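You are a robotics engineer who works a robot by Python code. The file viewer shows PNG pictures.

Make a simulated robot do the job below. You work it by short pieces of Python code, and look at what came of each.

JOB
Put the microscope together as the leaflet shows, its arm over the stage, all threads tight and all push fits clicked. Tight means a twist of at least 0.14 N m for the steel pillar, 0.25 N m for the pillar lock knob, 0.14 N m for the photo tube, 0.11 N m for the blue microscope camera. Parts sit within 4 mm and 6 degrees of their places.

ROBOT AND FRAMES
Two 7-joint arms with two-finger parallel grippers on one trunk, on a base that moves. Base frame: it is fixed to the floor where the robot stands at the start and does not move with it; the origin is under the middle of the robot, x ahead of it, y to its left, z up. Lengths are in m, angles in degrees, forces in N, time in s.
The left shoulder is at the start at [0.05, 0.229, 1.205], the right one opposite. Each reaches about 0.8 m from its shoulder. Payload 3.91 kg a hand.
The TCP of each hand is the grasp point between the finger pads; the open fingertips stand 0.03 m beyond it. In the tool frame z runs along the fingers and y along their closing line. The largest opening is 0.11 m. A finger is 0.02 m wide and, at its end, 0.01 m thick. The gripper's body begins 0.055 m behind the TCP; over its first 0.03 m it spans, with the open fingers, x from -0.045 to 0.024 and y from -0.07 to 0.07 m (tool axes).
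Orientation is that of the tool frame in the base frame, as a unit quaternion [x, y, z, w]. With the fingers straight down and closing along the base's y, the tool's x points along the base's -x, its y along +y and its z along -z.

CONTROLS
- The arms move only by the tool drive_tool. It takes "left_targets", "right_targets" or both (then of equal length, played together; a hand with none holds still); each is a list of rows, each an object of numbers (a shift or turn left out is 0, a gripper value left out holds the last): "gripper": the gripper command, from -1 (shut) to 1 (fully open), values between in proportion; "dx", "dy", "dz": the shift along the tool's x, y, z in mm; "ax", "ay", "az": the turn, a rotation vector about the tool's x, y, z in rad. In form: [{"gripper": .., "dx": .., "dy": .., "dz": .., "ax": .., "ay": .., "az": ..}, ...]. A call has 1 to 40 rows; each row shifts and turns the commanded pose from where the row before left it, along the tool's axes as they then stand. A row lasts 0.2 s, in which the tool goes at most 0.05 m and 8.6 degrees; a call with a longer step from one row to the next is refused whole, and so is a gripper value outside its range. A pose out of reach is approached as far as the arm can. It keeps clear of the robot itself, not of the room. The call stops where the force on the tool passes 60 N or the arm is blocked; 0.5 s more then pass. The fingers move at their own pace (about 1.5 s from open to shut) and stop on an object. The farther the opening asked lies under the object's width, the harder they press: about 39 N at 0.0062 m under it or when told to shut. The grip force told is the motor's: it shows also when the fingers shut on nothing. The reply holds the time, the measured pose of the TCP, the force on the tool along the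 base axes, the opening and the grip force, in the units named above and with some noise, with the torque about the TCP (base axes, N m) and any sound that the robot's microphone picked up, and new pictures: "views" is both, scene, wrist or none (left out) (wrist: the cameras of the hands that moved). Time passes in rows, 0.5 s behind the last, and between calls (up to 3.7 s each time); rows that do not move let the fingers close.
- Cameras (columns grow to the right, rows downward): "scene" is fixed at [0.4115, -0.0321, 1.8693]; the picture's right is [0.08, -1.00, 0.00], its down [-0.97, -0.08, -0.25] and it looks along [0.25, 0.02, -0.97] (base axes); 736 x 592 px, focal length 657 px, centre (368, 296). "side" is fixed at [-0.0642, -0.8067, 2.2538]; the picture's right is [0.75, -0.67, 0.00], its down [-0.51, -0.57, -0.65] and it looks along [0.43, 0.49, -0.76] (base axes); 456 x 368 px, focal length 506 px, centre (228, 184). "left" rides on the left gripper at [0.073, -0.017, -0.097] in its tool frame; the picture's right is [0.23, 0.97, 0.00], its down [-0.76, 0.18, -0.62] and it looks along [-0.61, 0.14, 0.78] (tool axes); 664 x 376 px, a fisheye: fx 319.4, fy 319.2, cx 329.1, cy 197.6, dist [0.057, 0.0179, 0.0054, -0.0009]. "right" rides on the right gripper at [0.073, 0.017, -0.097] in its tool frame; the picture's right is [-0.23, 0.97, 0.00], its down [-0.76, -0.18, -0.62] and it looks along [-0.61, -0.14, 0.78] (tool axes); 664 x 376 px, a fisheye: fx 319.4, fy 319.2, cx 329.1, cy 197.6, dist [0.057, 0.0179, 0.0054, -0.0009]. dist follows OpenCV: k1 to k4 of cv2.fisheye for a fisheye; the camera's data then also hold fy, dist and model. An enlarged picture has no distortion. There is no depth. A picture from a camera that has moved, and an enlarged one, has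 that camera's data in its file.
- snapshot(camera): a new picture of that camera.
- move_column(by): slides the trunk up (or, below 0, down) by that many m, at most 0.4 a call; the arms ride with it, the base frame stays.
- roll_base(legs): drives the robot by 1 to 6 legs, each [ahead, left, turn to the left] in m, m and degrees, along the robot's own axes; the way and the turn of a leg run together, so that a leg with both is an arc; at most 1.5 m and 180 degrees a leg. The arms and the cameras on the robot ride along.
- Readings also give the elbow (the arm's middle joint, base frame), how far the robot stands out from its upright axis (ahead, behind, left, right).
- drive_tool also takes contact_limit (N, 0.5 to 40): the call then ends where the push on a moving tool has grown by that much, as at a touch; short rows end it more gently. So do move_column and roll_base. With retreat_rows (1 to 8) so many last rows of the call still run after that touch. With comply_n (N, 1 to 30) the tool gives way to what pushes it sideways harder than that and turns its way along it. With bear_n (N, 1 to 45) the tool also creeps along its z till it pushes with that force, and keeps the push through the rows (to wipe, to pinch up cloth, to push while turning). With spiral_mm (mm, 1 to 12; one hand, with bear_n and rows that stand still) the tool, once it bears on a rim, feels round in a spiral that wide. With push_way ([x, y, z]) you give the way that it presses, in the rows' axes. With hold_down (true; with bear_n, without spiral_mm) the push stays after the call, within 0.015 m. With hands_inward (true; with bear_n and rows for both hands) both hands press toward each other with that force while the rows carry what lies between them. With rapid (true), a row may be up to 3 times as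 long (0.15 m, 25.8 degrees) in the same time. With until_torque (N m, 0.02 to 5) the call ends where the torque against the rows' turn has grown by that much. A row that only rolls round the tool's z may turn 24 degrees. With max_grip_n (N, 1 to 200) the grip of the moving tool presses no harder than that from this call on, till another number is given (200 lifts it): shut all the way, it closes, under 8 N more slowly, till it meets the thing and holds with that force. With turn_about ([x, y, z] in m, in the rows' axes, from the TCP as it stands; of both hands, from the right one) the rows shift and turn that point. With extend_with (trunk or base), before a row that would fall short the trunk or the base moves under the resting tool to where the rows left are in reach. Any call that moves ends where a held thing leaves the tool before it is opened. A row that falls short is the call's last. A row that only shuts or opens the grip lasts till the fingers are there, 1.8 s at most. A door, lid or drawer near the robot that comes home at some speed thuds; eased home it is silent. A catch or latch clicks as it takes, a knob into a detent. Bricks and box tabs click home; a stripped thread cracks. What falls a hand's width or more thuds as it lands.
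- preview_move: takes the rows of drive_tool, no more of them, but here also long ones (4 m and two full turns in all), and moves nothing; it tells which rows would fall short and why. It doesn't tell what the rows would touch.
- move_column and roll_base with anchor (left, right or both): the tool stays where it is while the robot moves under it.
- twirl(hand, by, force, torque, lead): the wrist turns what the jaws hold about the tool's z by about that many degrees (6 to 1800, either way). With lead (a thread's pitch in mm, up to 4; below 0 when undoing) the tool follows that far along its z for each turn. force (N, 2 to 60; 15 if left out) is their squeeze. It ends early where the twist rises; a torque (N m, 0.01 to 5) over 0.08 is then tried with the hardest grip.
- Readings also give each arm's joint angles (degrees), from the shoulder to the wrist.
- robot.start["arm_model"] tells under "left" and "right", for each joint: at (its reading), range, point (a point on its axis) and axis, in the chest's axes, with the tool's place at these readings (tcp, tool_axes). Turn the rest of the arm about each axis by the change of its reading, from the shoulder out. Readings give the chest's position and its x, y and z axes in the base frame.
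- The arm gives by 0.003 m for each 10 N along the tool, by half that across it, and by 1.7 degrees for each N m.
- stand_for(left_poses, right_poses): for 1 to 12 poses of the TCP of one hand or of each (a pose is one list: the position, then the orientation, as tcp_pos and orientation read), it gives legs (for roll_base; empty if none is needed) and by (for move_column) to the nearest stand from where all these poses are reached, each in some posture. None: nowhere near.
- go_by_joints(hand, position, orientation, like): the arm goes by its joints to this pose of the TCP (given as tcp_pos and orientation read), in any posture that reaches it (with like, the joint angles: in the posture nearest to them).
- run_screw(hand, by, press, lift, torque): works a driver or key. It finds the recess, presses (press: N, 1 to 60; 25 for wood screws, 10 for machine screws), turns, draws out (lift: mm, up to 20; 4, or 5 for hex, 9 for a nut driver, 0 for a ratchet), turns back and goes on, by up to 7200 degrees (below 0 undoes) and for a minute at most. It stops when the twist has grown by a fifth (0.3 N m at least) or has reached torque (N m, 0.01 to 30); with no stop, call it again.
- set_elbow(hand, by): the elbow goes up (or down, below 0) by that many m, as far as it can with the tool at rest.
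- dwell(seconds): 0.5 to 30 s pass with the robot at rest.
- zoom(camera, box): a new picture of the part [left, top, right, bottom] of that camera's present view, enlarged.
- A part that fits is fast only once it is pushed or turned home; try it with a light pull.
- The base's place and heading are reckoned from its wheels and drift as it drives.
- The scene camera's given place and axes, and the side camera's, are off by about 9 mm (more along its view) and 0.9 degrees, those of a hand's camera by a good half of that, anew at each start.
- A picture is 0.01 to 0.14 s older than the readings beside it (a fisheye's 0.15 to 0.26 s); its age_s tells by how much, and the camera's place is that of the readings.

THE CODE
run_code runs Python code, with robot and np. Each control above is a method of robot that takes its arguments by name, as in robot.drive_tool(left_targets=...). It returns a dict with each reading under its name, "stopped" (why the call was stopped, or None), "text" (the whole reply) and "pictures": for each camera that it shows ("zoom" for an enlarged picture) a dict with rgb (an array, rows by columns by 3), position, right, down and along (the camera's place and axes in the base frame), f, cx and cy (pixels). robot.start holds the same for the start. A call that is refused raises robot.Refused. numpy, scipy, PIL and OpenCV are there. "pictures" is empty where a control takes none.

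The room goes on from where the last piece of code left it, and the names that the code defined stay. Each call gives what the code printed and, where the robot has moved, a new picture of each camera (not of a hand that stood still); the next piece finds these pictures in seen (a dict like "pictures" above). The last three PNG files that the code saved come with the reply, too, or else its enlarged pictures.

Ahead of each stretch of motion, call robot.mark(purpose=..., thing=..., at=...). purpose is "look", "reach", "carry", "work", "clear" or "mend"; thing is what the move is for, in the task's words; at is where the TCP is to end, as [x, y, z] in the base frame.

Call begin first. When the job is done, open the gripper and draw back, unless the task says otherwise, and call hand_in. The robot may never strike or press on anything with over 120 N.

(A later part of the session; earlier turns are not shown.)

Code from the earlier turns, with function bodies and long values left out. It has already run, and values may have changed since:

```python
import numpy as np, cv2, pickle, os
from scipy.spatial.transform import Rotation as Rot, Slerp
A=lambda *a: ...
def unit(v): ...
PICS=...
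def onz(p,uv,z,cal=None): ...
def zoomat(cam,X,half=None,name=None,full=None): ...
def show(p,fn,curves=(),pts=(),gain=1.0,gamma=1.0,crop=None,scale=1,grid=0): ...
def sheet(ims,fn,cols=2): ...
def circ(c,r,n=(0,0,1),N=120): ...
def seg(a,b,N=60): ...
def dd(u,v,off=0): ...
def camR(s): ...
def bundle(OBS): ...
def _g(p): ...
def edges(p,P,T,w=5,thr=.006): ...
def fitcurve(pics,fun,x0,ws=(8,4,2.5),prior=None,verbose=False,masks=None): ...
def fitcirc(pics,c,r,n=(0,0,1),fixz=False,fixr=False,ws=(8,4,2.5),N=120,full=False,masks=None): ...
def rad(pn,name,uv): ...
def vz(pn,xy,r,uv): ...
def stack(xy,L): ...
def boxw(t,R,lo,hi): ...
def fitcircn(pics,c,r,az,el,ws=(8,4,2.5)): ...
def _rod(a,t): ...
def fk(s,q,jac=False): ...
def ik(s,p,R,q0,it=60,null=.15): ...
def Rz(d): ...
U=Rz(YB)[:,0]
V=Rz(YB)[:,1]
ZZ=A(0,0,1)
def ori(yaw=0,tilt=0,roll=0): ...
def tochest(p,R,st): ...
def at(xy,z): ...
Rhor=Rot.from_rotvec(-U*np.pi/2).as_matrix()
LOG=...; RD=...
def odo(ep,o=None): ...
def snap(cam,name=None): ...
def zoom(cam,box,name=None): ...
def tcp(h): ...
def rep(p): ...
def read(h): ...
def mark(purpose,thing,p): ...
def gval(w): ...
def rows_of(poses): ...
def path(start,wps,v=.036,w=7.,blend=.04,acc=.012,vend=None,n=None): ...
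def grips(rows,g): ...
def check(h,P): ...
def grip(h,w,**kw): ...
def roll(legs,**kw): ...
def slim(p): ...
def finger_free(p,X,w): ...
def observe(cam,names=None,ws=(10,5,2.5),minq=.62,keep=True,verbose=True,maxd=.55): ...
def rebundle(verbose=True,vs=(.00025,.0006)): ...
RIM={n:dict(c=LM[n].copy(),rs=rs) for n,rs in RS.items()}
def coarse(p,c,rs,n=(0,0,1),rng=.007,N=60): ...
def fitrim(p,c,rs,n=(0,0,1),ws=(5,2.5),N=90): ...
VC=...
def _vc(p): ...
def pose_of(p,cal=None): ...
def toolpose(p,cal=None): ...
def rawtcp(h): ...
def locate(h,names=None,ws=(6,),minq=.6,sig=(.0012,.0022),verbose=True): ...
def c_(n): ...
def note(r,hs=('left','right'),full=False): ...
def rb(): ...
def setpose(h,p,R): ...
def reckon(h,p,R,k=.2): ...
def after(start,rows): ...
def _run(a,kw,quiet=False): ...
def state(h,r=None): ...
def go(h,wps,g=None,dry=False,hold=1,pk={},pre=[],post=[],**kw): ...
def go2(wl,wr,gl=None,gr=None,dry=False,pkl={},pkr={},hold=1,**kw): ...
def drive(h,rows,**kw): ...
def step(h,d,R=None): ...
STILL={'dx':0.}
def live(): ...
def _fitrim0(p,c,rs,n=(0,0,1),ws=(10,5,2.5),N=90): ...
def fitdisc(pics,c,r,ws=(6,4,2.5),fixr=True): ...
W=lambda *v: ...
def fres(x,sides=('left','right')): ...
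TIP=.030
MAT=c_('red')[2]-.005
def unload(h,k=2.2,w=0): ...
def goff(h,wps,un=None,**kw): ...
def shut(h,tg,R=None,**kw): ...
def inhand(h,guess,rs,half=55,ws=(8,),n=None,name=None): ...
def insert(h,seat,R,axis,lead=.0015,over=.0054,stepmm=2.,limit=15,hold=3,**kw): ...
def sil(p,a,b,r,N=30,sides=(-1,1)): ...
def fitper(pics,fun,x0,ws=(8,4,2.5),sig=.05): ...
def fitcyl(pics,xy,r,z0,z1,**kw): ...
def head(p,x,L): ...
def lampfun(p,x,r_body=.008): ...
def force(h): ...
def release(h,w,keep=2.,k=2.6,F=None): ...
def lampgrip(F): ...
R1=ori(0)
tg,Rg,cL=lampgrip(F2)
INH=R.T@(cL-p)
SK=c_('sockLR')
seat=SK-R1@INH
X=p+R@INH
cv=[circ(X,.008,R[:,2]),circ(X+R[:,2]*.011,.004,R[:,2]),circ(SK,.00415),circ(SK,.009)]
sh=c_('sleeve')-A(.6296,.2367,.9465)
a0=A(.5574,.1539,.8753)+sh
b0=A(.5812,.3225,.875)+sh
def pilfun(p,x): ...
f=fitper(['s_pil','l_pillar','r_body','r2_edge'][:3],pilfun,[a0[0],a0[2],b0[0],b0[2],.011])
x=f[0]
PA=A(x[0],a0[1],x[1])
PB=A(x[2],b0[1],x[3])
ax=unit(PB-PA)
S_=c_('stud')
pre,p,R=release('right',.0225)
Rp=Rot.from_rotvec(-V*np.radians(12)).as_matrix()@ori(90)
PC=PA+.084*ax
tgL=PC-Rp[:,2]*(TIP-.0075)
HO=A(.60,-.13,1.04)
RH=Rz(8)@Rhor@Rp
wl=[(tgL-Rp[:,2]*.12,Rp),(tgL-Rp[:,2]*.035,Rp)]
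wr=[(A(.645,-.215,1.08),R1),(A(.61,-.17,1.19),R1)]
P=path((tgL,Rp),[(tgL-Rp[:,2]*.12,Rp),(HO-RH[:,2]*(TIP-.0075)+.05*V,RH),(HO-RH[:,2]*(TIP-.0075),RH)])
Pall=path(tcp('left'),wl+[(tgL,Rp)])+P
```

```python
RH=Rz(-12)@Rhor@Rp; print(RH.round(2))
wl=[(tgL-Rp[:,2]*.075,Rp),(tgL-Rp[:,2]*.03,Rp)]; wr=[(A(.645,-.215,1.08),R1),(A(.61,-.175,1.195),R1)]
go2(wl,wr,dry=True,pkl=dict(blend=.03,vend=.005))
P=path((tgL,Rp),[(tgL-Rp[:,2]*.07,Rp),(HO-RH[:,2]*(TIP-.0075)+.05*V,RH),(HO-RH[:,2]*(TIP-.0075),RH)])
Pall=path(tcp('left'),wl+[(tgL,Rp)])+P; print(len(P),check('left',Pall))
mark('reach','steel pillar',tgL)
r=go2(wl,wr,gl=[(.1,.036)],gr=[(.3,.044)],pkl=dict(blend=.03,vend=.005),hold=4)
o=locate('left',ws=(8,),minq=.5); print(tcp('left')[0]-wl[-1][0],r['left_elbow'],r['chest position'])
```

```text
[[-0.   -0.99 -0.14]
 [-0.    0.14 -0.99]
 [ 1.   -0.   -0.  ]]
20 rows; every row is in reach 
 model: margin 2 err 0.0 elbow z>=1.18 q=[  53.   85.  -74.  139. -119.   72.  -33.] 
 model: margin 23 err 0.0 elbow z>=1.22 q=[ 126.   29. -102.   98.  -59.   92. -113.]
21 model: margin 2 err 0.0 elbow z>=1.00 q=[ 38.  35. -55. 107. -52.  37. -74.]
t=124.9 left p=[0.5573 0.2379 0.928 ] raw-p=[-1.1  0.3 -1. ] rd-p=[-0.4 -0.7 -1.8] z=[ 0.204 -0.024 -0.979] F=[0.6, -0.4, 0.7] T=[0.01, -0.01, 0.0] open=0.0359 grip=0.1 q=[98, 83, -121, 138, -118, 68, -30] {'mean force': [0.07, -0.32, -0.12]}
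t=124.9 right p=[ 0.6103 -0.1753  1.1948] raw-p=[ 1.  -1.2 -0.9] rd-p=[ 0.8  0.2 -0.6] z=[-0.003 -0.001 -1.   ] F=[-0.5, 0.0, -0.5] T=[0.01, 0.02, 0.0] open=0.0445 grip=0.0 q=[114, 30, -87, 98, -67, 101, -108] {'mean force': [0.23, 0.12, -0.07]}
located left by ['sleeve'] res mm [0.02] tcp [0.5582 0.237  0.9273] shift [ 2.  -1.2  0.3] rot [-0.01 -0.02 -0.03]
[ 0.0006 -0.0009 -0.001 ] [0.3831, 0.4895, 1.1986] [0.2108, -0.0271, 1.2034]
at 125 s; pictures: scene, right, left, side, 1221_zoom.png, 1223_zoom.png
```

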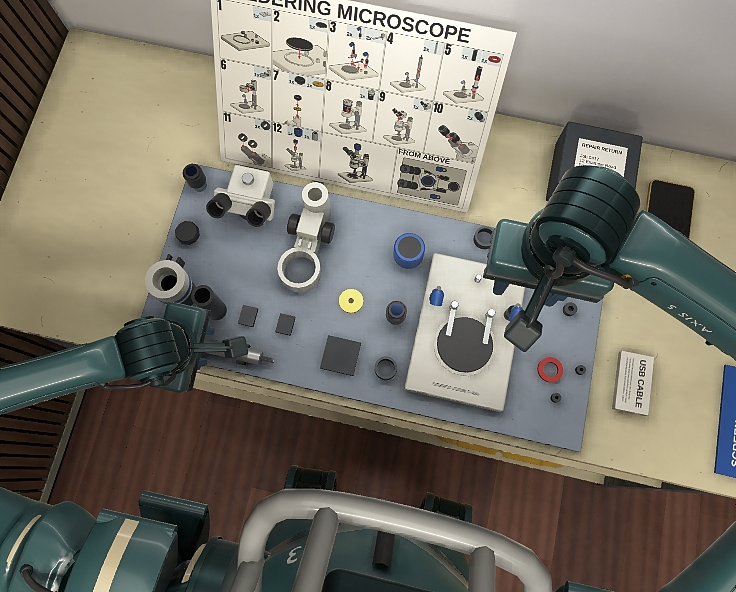

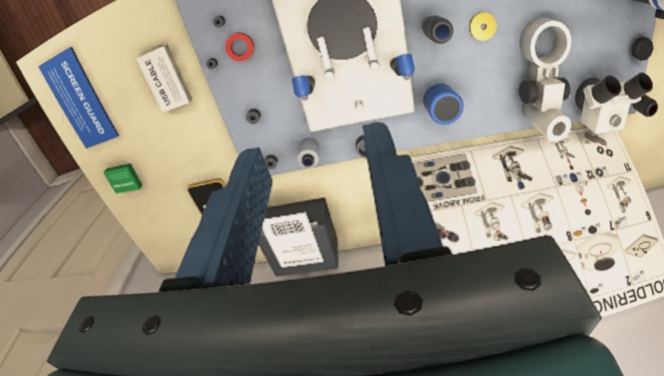

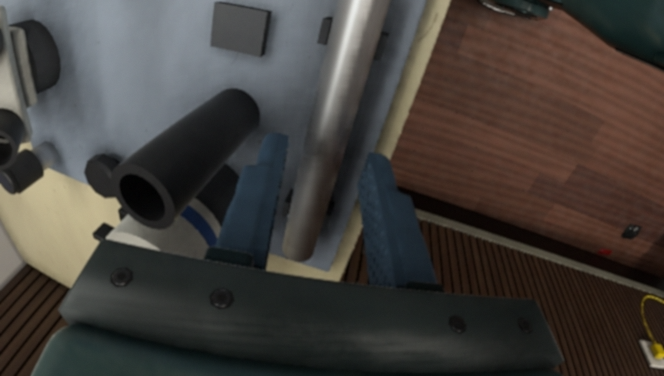

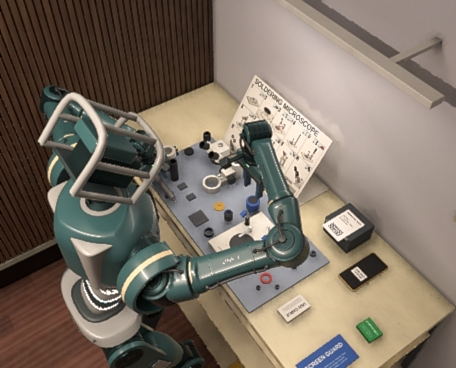

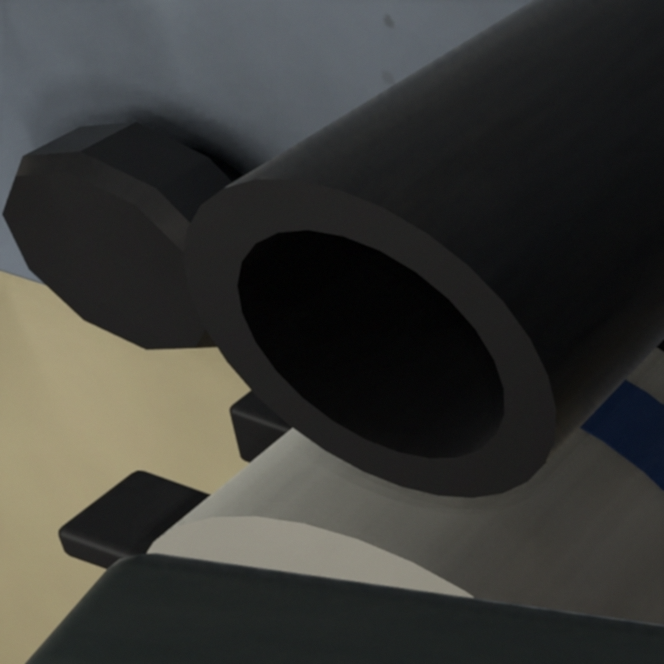

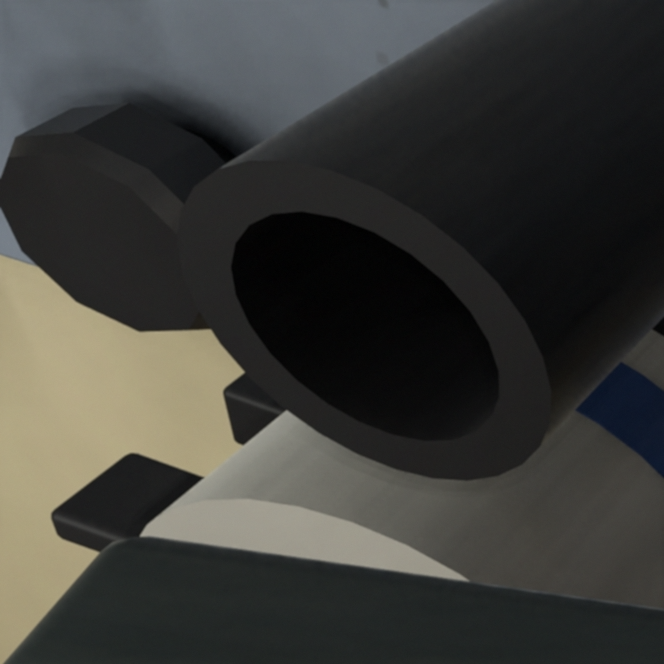

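```python
w1,w2=onz(PICS['scene0'],(70,30),MAT-.003),onz(PICS['scene0'],(0,197),MAT-.003); print('wall',w1,w2,'elbow gap',(w2-A(RD['left_elbow']))@V,RD['stands out'])
p,R=tcp('left'); zoomat('left',PC,110,'l_p1')
f=fitper(['l_p1'],lambda q,x:sil(q,PA+.04*ax+x[0]*U+x[1]*ZZ,PA+.15*ax+x[0]*U+x[1]*ZZ,.011,N=60),[0,0],sig=A(.003,.002)); print('pillar seen at',f)
show('l_p1','z1.png',[sil(PICS['l_p1'],PA,PA+.17*ax,.011,N=100)[0]],gamma=.7)
if abs(f[0][0])<.002 and abs(f[0][1])<.003:
    r=go('left',[(tgL+f[0][0]*U,Rp)],hold=2,pk=dict(v=.012,acc=.004),post=[dict(gripper=-1.),STILL])
```

```text
wall [1.1115 0.5706 0.8581] [0.7874 0.6206 0.8581] elbow gap 0.1860633437439397 [0.464, 0.295, 0.599, 0.428]
pillar seen at (array([-0.0002,  0.0007]), 0.13, 122)
t=127.2 left p=[0.5634 0.2368 0.8989] raw-p=[-0.8 -0.7 -0. ] rd-p=[-0.4 -0.7  1. ] z=[ 0.211 -0.031 -0.977] F=[-0.7, -0.4, -0.2] T=[-0.05, -0.01, 0.0] open=0.0213 grip=39.3 q=[93, 81, -122, 135, -123, 63, -28] {'mean force': [0.12, -0.15, 0.08]}
at 127 s; pictures: scene, left, side, z1.png
```

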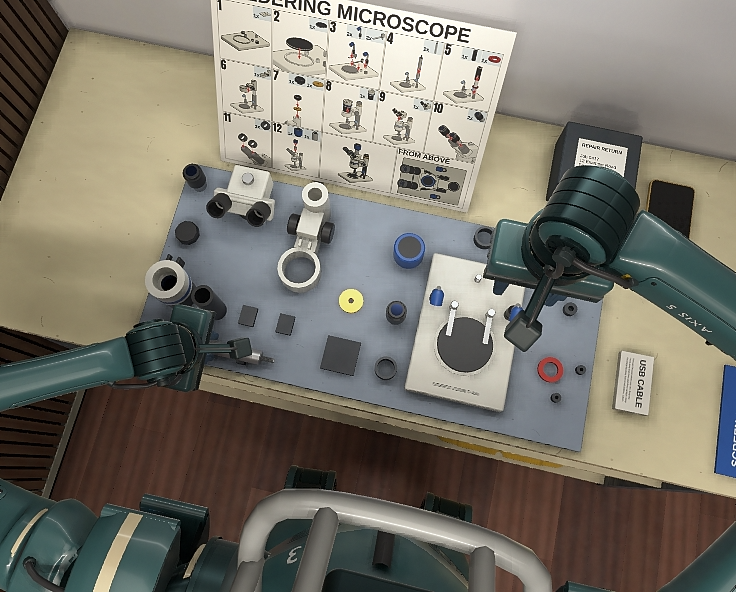

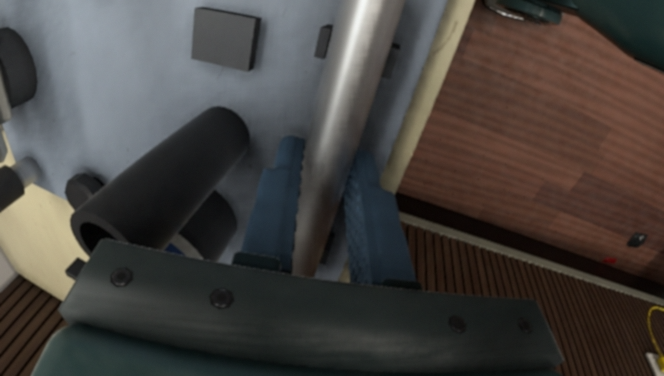

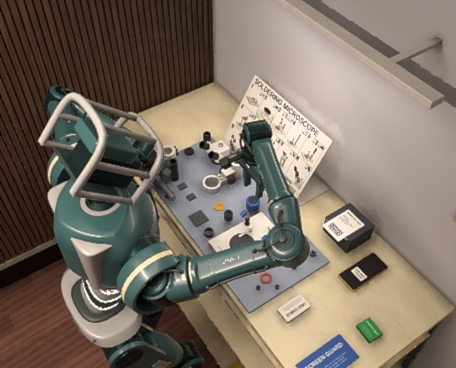

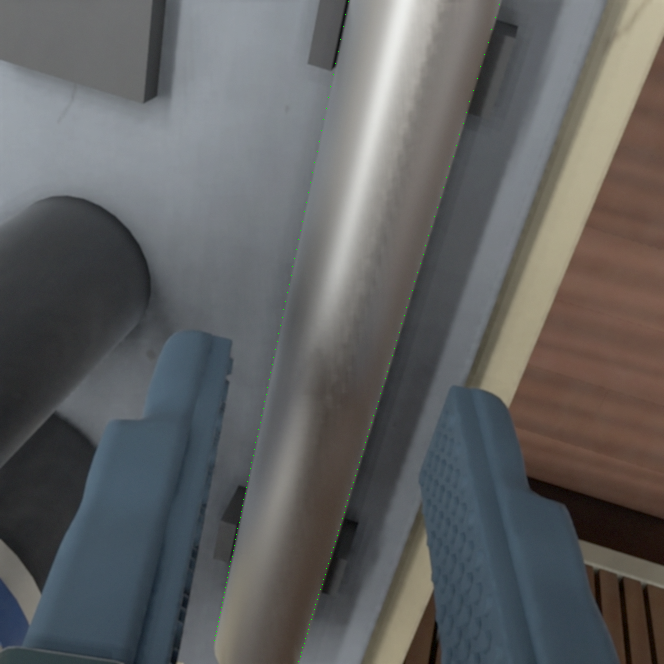

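```python
p,R=tcp('left'); PINL=R.T@(PC-p); print(PINL)
tgH=HO-RH@PINL
mark('carry','steel pillar',tgH)
wl=[(p+A(0,0,.025),R),(p+A(0,0,.078)-.006*U-.01*V,R),(tgH+.06*V+A(0,0,.003),RH),(tgH,RH)]
go('left',wl,dry=True,pk=dict(v=.03,w=6,acc=.008,vend=.005,blend=[.012,.03,.04]))
r=go('left',wl,hold=4,pk=dict(v=.03,w=6,acc=.008,vend=.005,blend=[.012,.03,.04]))
print(r['left_elbow'],r['chest position'])
o=locate('right',ws=(8,),minq=.6)
```

```text
[-0.0002 -0.0002  0.0226]
26 rows; every row is in reach model: margin 3 err 0.0 elbow z>=1.00 q=[ 38.  35. -55. 107. -52.  37. -74.]
t=133.1 left p=[ 0.6028 -0.1075  1.0404] raw-p=[-0.7  0.4  0.7] rd-p=[-0.3  1.   0.2] z=[-0.141 -0.99   0.   ] F=[-1.2, 0.4, -4.5] T=[0.08, -0.02, -0.04] open=0.0213 grip=38.7 q=[58, 41, -82, 106, -15, 27, -102] {'mean force': [-0.12, 0.18, -4.71]}
[0.5188, 0.3562, 1.0807] [0.2111, -0.0272, 1.2037]
located right by ['stud', 'epA', 'red', 'ptube', 'cam', 'knobCR'] res mm [0.11 0.15 0.02 0.13 0.08 0.2 ] tcp [ 0.6112 -0.1761  1.1937] shift [-0.4  0.4 -0. ] rot [ 0.05 -0.01  0.  ]
at 133 s; pictures: scene, left, side, 1271_zoom.png, 1272_zoom.png, 1273_zoom.png
```

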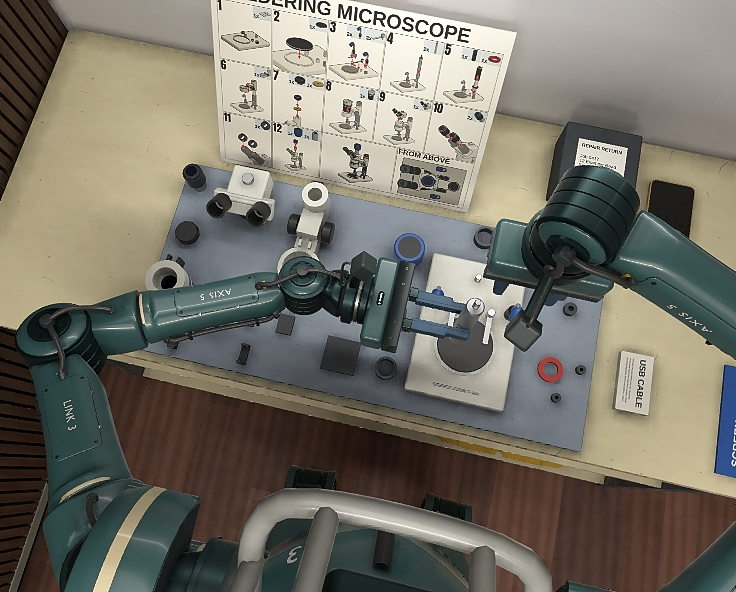

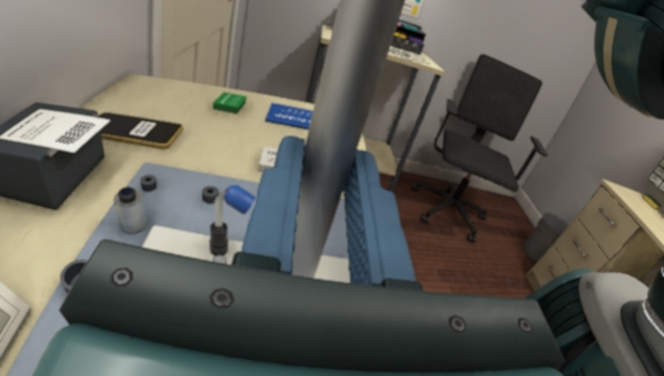

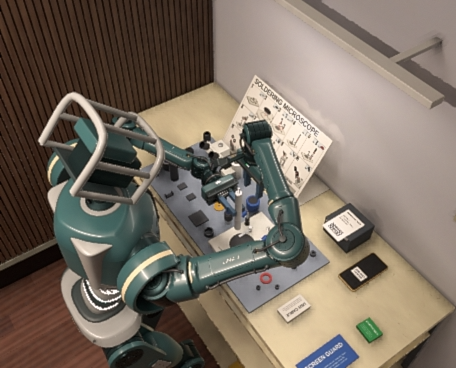

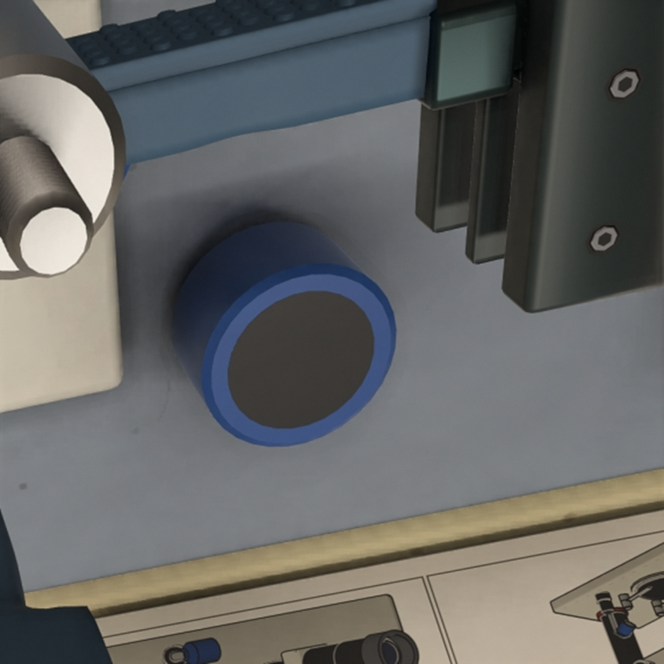

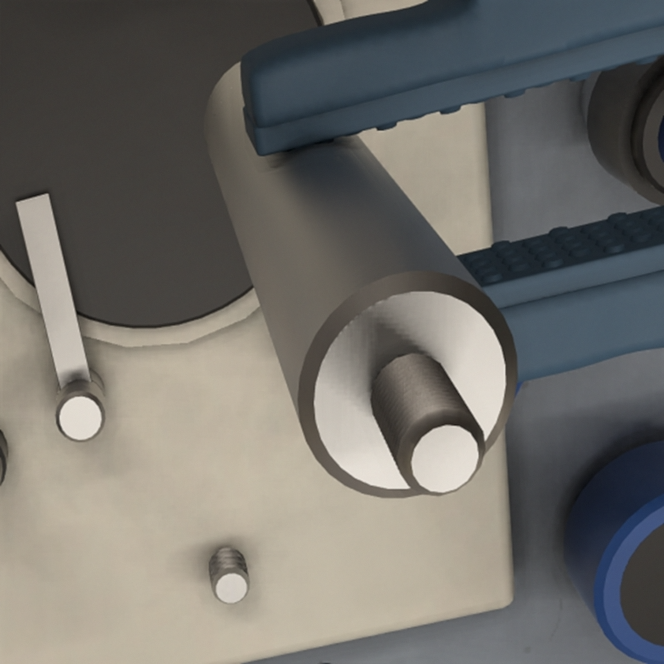

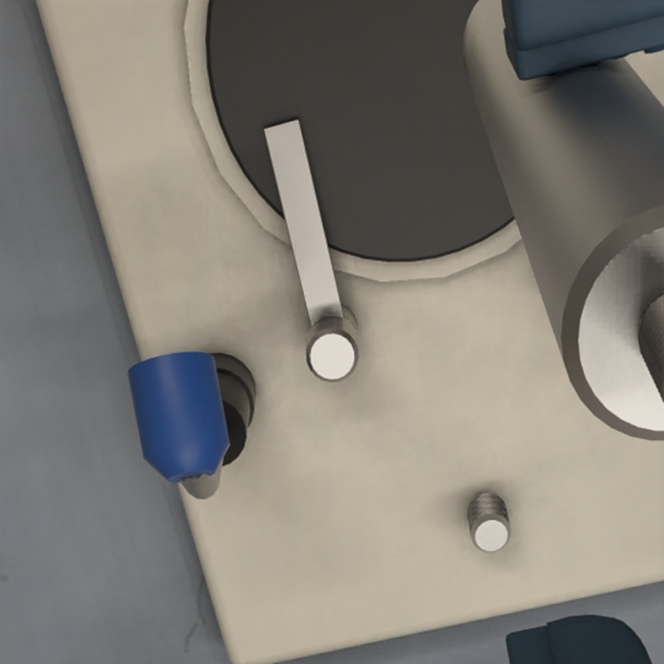

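```python
T0=HO+A(0,0,.084)
zoomat('right',T0-A(0,0,.03),70,'r_ho'); zoomat('scene',T0,61,'s_ho'); zoomat('side',HO,45,'d_ho')
print(fitcirc(['r_ho','s_ho','d_ho'],T0,.0097,ws=(14,8,4,2.5)))
def pfit(p,x,lo=.0,hi=.168):
    top=x[:3]; up=unit([x[3],x[4],1])
    P,T=sil(p,top-up*.003,top-up*.168,.011,N=70); C=circ(top,x[5],up,80); C2=circ(top+up*x[7],x[6],up,40)
    return np.r_[P,C,C2],np.r_[T,np.roll(C,-1,0),np.roll(C2,-1,0)]
f=fitper(['r_ho','s_ho','d_ho'],pfit,np.r_[T0,0,0,.0097,.0032,.0195],ws=(12,8,4,2.5),sig=A(.05,.05,.05,1,1,.01,.01,.01)); print(f,np.degrees(f[0][3:5])); XP=f[0]
sheet([show(n,None,[pfit(PICS[n],XP)[0]],gamma=.7,scale=s_) for n,s_ in(('r_ho',1),('s_ho',1),('d_ho',1.6))],'z1.png',3)
```

```text
(array([ 0.6003, -0.13  ,  1.1232]), np.float64(0.00951), 0.32, 344)
(array([ 0.6003, -0.13  ,  1.1231,  0.0005, -0.0033,  0.0095,  0.003 ,  0.02  ]), 0.28, 729) [ 0.0286 -0.1866]
at 133 s; pictures: none, as the robot has not moved
```

```python
TOP=XP[:3].copy(); tg=TOP-A(0,0,.012)
mark('reach','steel pillar',tg)
r=go('right',[(at(tg,1.188),R1),(tg,R1)],hold=4,pk=dict(v=.02,acc=.006,vend=.004,blend=.015))
o=locate('right',ws=(8,),minq=.6); p,R=tcp('right'); print((p-tg)*1000)
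zoomat('right',TOP,80,'r_ho2'); show('r_ho2','z1.png',[pfit(PICS['r_ho2'],XP)[0]],gamma=.7)
```

```text
t=136.2 right p=[ 0.6005 -0.1298  1.1113] raw-p=[0.4 0.8 0.8] rd-p=[ 0.3  1.6 -0.4] z=[-0.003 -0.001 -1.   ] F=[0.1, -0.4, 0.0] T=[0.02, -0.03, -0.03] open=0.0445 grip=0.0 q=[107, 26, -92, 104, -73, 91, -100] {'mean force': [-0.28, 0.12, -0.25]}
located right by ['red', 'armT', 'ptube', 'cam', 'knobCL', 'knobCR'] res mm [0.04 0.09 0.16 0.08 0.11 0.24] tcp [ 0.6004 -0.1295  1.1116] shift [-0.5 -0.5 -0.6] rot [ 0.02 -0.07 -0.15]
[0.071  0.4981 0.4657]
at 136 s; pictures: scene, right, side, z1.png
```

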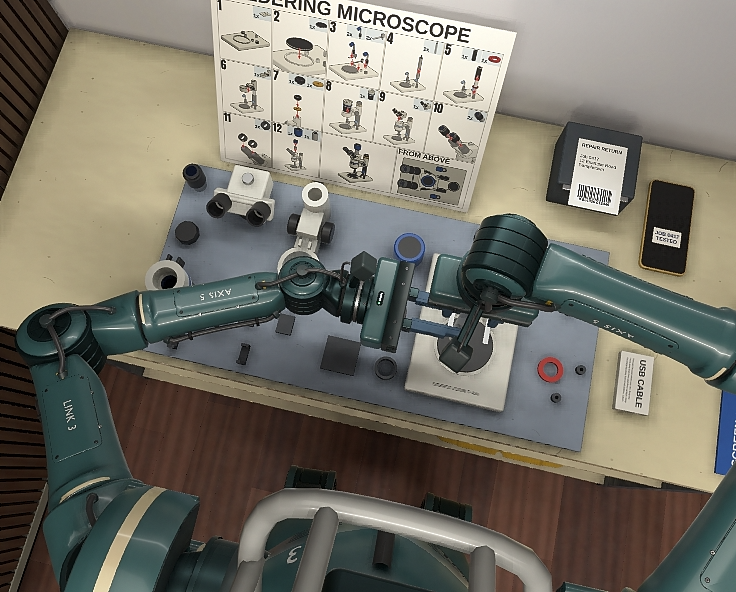

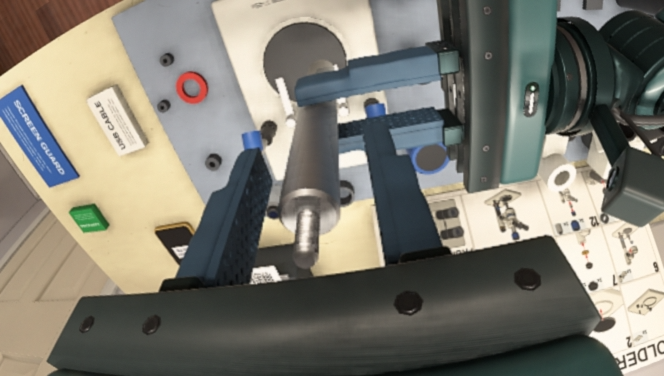

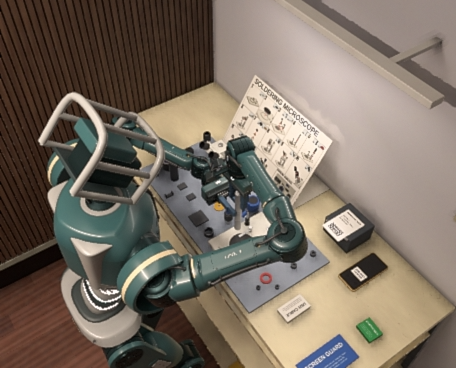

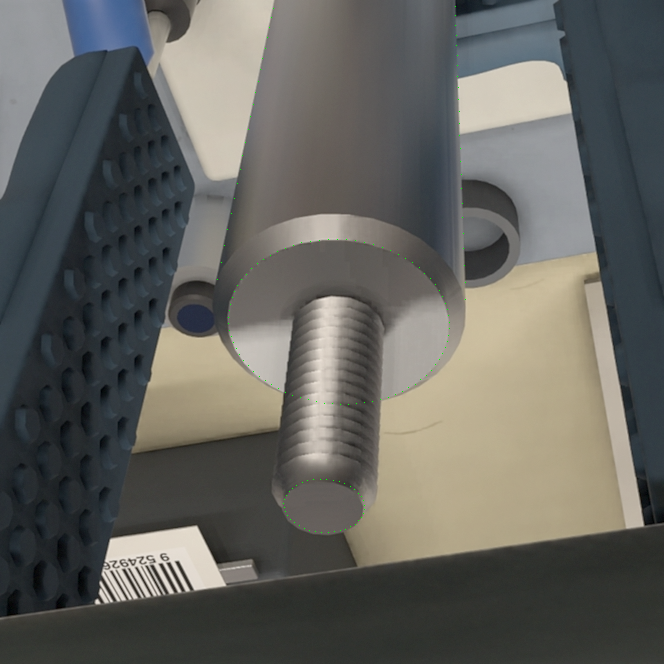

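```python
r=drive('right',[step('right',A(0,-.0004,0)),dict(gripper=-1.),STILL])
assert r['right_grasp_force']>30 and .019<r['right_opening']<.023
pL,RL=tcp('left'); SL=c_('sleeve'); RS_=ori(55)
wl=[(pL-RL[:,2]*.06,RL),(at(SL,1.06)-.08*V-.02*U,Rot.from_rotvec(U*np.radians(-25)).as_matrix()@RS_),(at(SL,1.02),RS_)]
mark('clear','steel pillar',at(SL,1.02))
go('left',wl,dry=True,pk=dict(v=.032,acc=.008,vend=.005,blend=[.03,.05]))
r=go('left',wl,pre=[dict(gripper=gval(.046))],hold=3,pk=dict(v=.032,acc=.008,vend=.005,blend=[.03,.05]))
state('right')
VC[('right',len(LOG))]=np.zeros(6); o=locate('right',ws=(8,),minq=.6); p,R=tcp('right')
zoomat('right',TOP-A(0,0,.06),90,'r_ho'); zoomat('scene',TOP,61,'s_ho'); zoomat('side',HO,45,'d_ho')
f=fitper(['r_ho','d_ho'],pfit,XP,ws=(10,6,4,2.5),sig=A(.05,.05,.05,1,1,1e-4,1e-4,1e-4)); print(f); XP=f[0]
up=unit([XP[3],XP[4],1]); print('top in hand',R.T@(XP[:3]-p),'foot in hand',R.T@(XP[:3]-.17*up-p))
sheet([show(n,None,[pfit(PICS[n],XP)[0],circ(XP[:3]-.17*up,.011,up)],gamma=.7,scale=s_) for n,s_ in(('r_ho',1),('d_ho',1.8))],'z1.png')
```

```text
t=137.3 right p=[ 0.6004 -0.1298  1.1116] raw-p=[0.  0.2 0.3] rd-p=[ 0.1  1.5 -0.7] z=[-0.004 -0.001 -1.   ] F=[0.4, 1.0, 0.4] T=[0.03, 0.03, -0.03] open=0.0214 grip=38.7 q=[107, 26, -92, 104, -73, 91, -100] {'mean force': [-0.19, -0.8, 0.71]}
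23 rows; every row is in reach model: margin 22 err 0.0 elbow z>=1.05 q=[ 96.  72. -95. 119. -88.  89. -79.]
t=143.1 left p=[0.6277 0.2364 1.0202] raw-p=[-0.3  1.8  0.8] rd-p=[-0.5  0.4 -0.1] z=[-0.    -0.003 -1.   ] F=[0.6, -0.1, -0.6] T=[0.02, -0.03, 0.01] open=0.0462 grip=0.1 q=[102, 72, -102, 119, -87, 88, -79] {'mean force': [-0.11, 0.28, 0.27]}
t=143.1 right p=[ 0.6011 -0.1303  1.1091] raw-p=[0.  0.2 0.3] rd-p=[-1.3  1.   1.7] z=[-0.005  0.    -1.   ] F=[-0.7, 0.1, -0.1] T=[0.0, -0.03, 0.04] open=0.0214 grip=39.1 q=[108, 26, -92, 104, -73, 92, -100] {'mean force': [-0.12, 0.06, 0.25]}
located right by ['washer', 'epA', 'red', 'armT', 'armR', 'cam', 'tubeR', 'knobCL', 'knobCR'] res mm [0.01 0.12 0.1  0.08 0.02 0.11 0.04 0.18 0.16] tcp [ 0.6004 -0.1298  1.1101] shift [-0.7  0.2  0.7] rot [ 0.01 -0.05 -0.04]
(array([ 0.6   , -0.1296,  1.1225, -0.0013,  0.    ,  0.0094,  0.003 ,  0.0156]), 0.32, 400)
top in hand [ 0.0005  0.0001 -0.0124] foot in hand [-0.0004  0.0001  0.1576]
at 143 s; pictures: scene, right, left, side, z1.png
```

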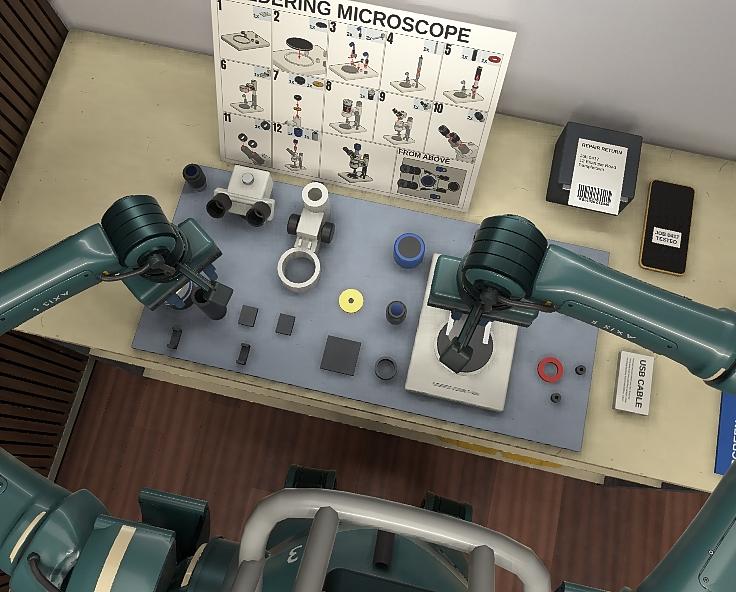

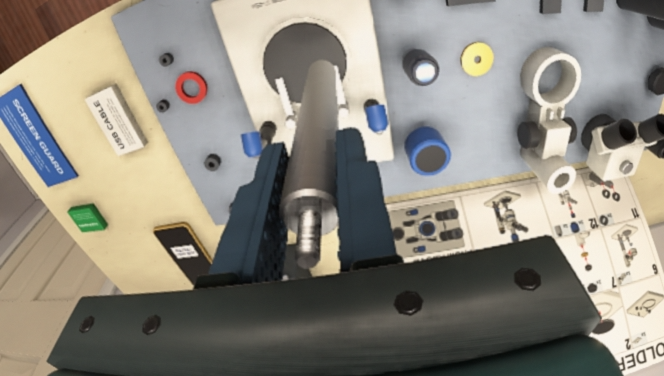

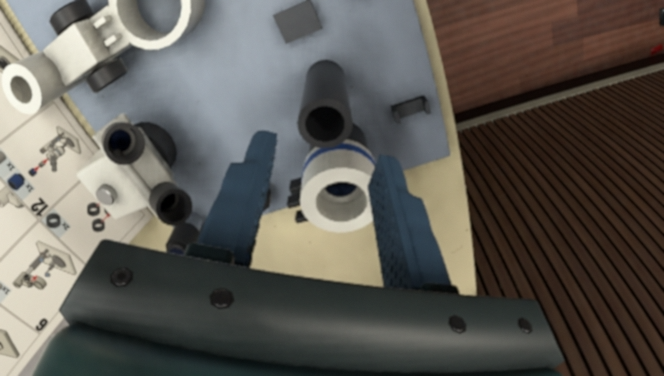

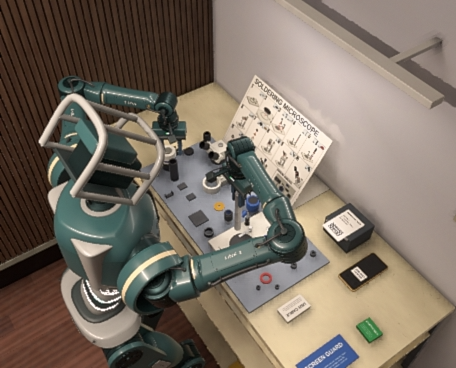

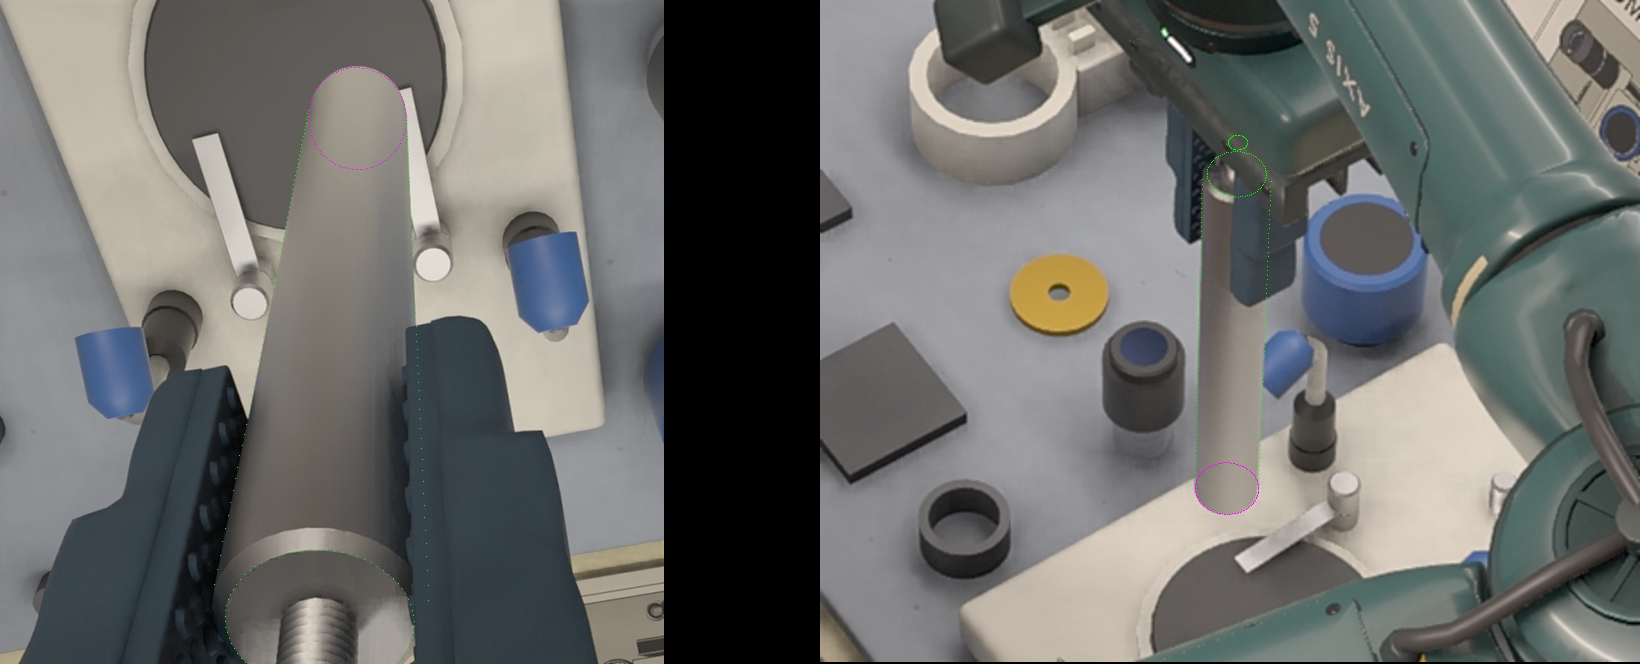

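```python
FOOT=A(-.0004,.0001,.1576); SD=c_('stud')
tg=SD+A(0,0,.004)-R1@FOOT
mark('carry','steel pillar',tg-A(0,0,.005))
r=go('right',[(tg+A(0,0,.035),R1),(tg,R1)],hold=4,pk=dict(v=.025,acc=.007,vend=.004,blend=.02))
o=locate('right',[n for n in live() if n!='stud'],ws=(8,),minq=.6); p,R=tcp('right'); print((p+R@FOOT-SD)*1000)
X0=np.r_[p+R@A(.0005,.0001,-.0124),-R[0,2],-R[1,2],.0095,.003,.02]
zoomat('right',SD+A(0,0,.02),55,'r_ho'); zoomat('scene',SD+A(0,0,.03),61,'s_ho'); zoomat('side',SD+A(0,0,.05),38,'d_ho')
sheet([show(n,None,[pfit(PICS[n],X0)[0],circ(p+R@FOOT,.011),circ(SD,.004)],gamma=.7,scale=s_) for n,s_ in(('r_ho',1),('s_ho',1),('d_ho',1.8))],'z1.png')
```

```text
t=146.8 right p=[ 0.7062 -0.1651  1.0582] raw-p=[0.2 0.3 1.8] rd-p=[-1.5 -0.4  2. ] z=[ 0.002 -0.001 -1.   ] F=[0.0, 0.3, 0.4] T=[0.01, 0.01, 0.0] open=0.0214 grip=38.7 q=[100, 22, -96, 82, -80, 89, -120] {'mean force': [0.06, 0.11, 0.02]}
located right by ['armT', 'cam', 'knobCR'] res mm [0.02 0.06 0.02] tcp [ 0.7063 -0.1651  1.059 ] shift [-0.1 -0.4 -1. ] rot [ 0.03 -0.   -0.07]
[ 0.498  -0.1013  5.1886]
at 147 s; pictures: scene, right, side, z1.png
```

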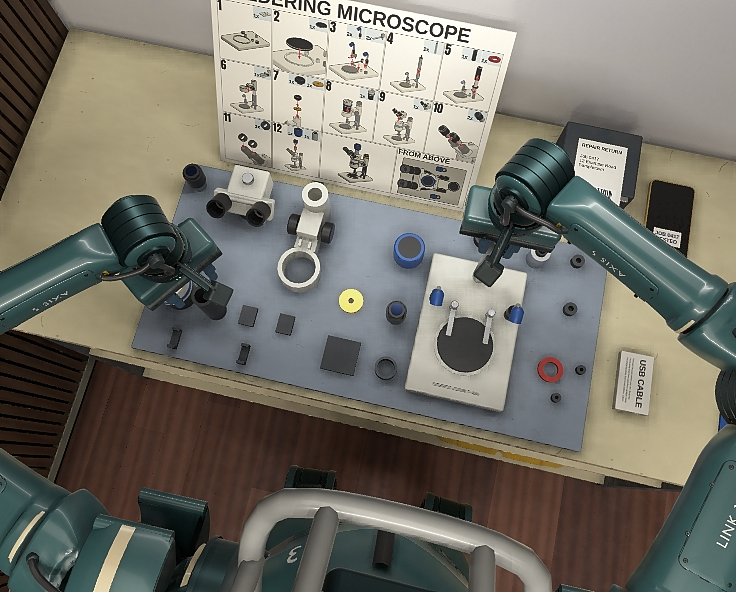

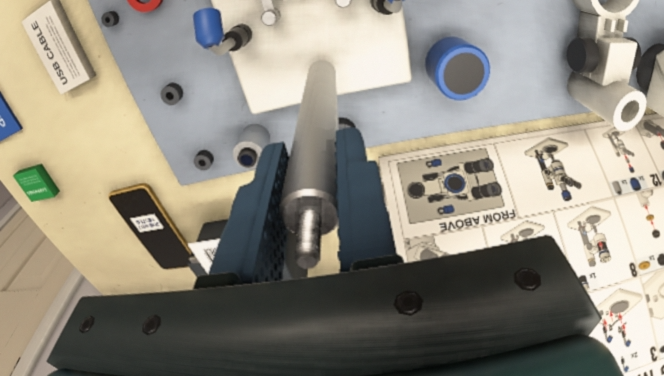

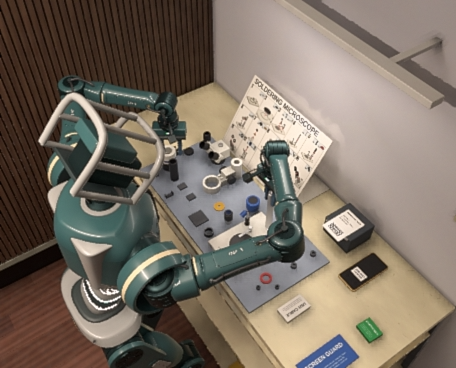

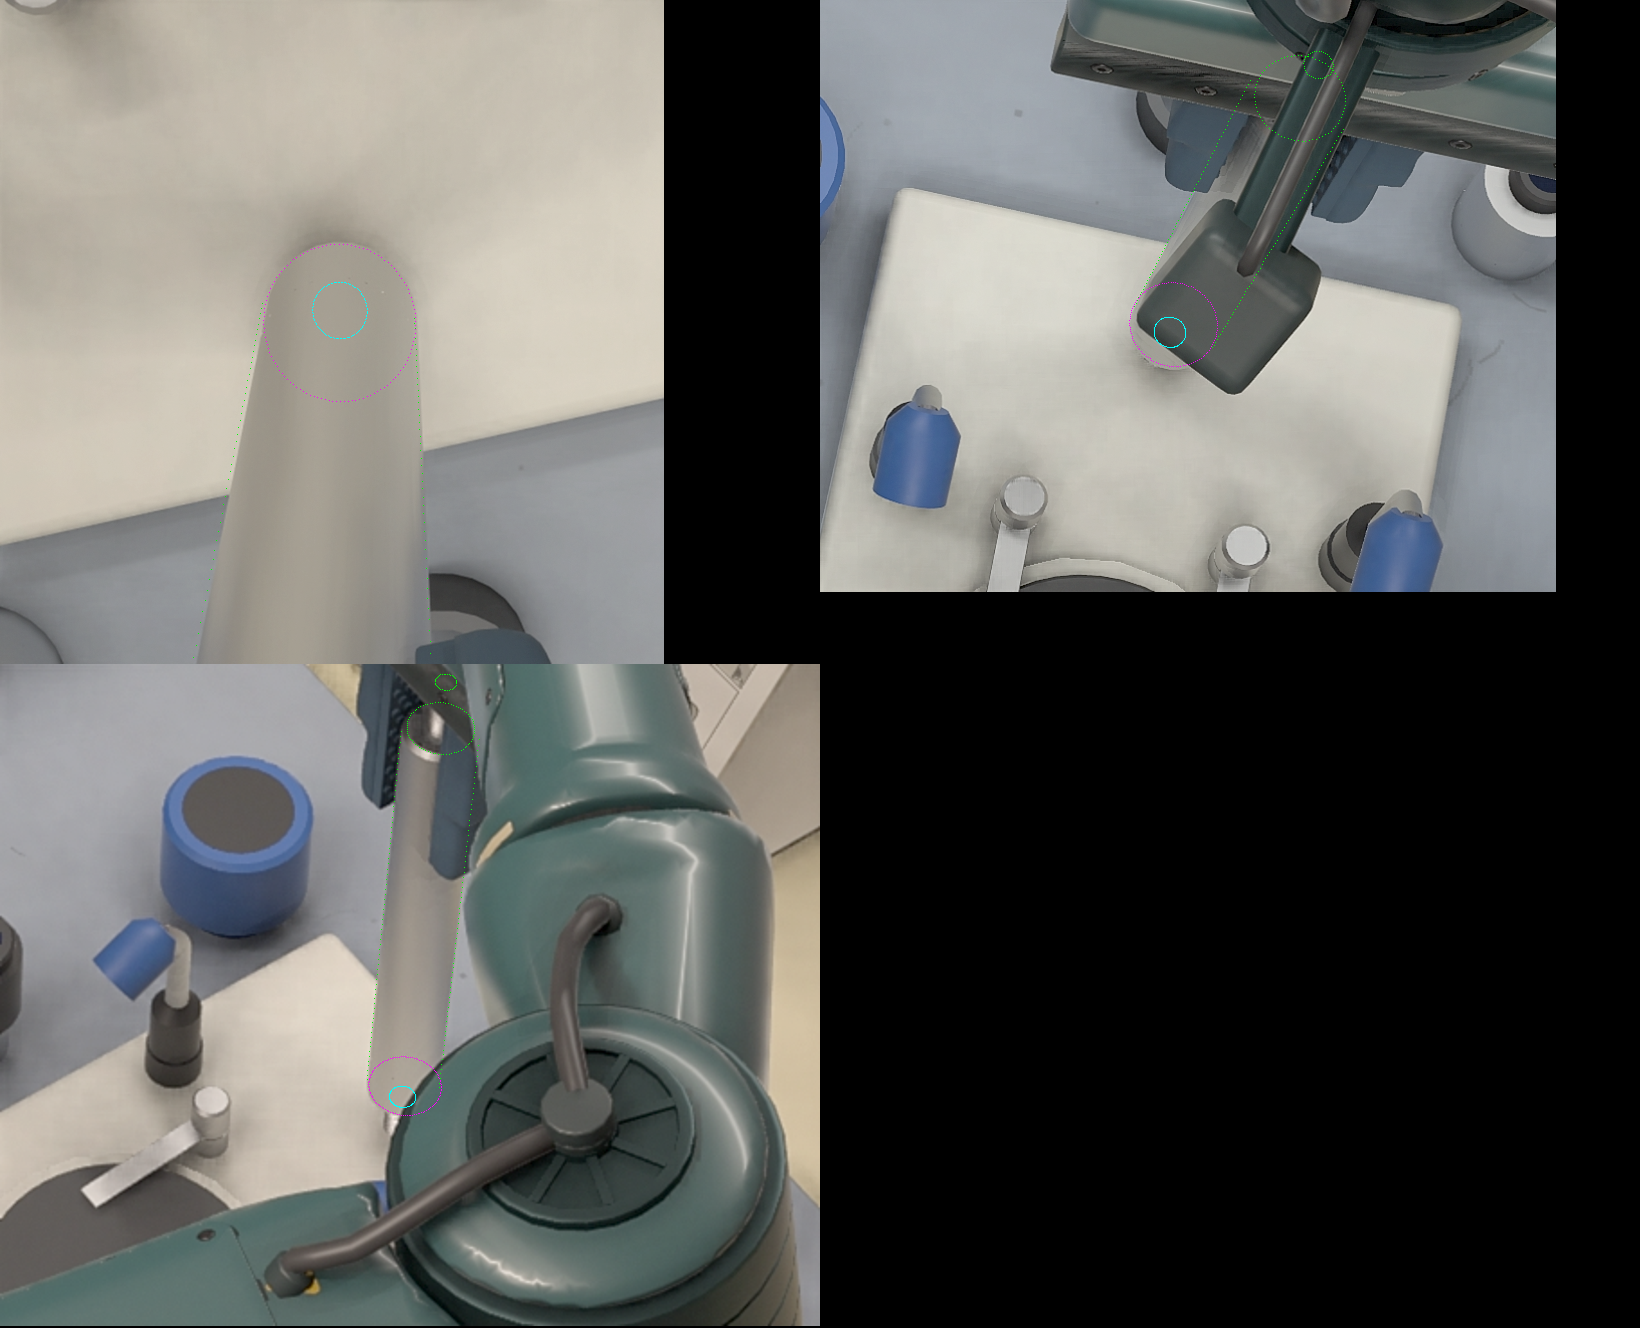

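```python
p,R=tcp('right'); e=SD-(p+R1@FOOT)
rows=[step('right',A(e[0],e[1],-.002),R1),STILL]+[dict(dz=1.5)]*7+[STILL]*3
r=drive('right',rows,contact_limit=6)
o=locate('right',[n for n in live() if n!='stud'],ws=(8,),minq=.6); p,R=tcp('right'); print('foot from stud top',(p+R@FOOT-SD)*1000)
print([ (k,v) for k,v in r.items() if 'allow' in k])
```

```text
t=149.4 right p=[ 0.7059 -0.1652  1.0463] raw-p=[-1.2 -0.3 -0.7] rd-p=[0.1 0.1 1.3] z=[ 0.002  0.    -1.   ] F=[0.8, -0.3, 0.5] T=[0.02, -0.04, -0.01] open=0.0214 grip=39.2 q=[99, 22, -97, 82, -81, 88, -119] {'mean force': [0.44, -0.21, 0.16]}
located right by ['armT', 'cam', 'knobCR'] res mm [0.   0.03 0.01] tcp [ 0.7052 -0.1654  1.0473] shift [0.5 0.1 1.8] rot [ 0.02 -0.04 -0.04]
foot from stud top [-0.5313 -0.2072 -6.4487]
[("right joints allow a turn about the tool's z of", [310.0, -50.0])]
at 149 s; pictures: scene, right, side, 1438_zoom.png, 1439_zoom.png, 1440_zoom.png
```

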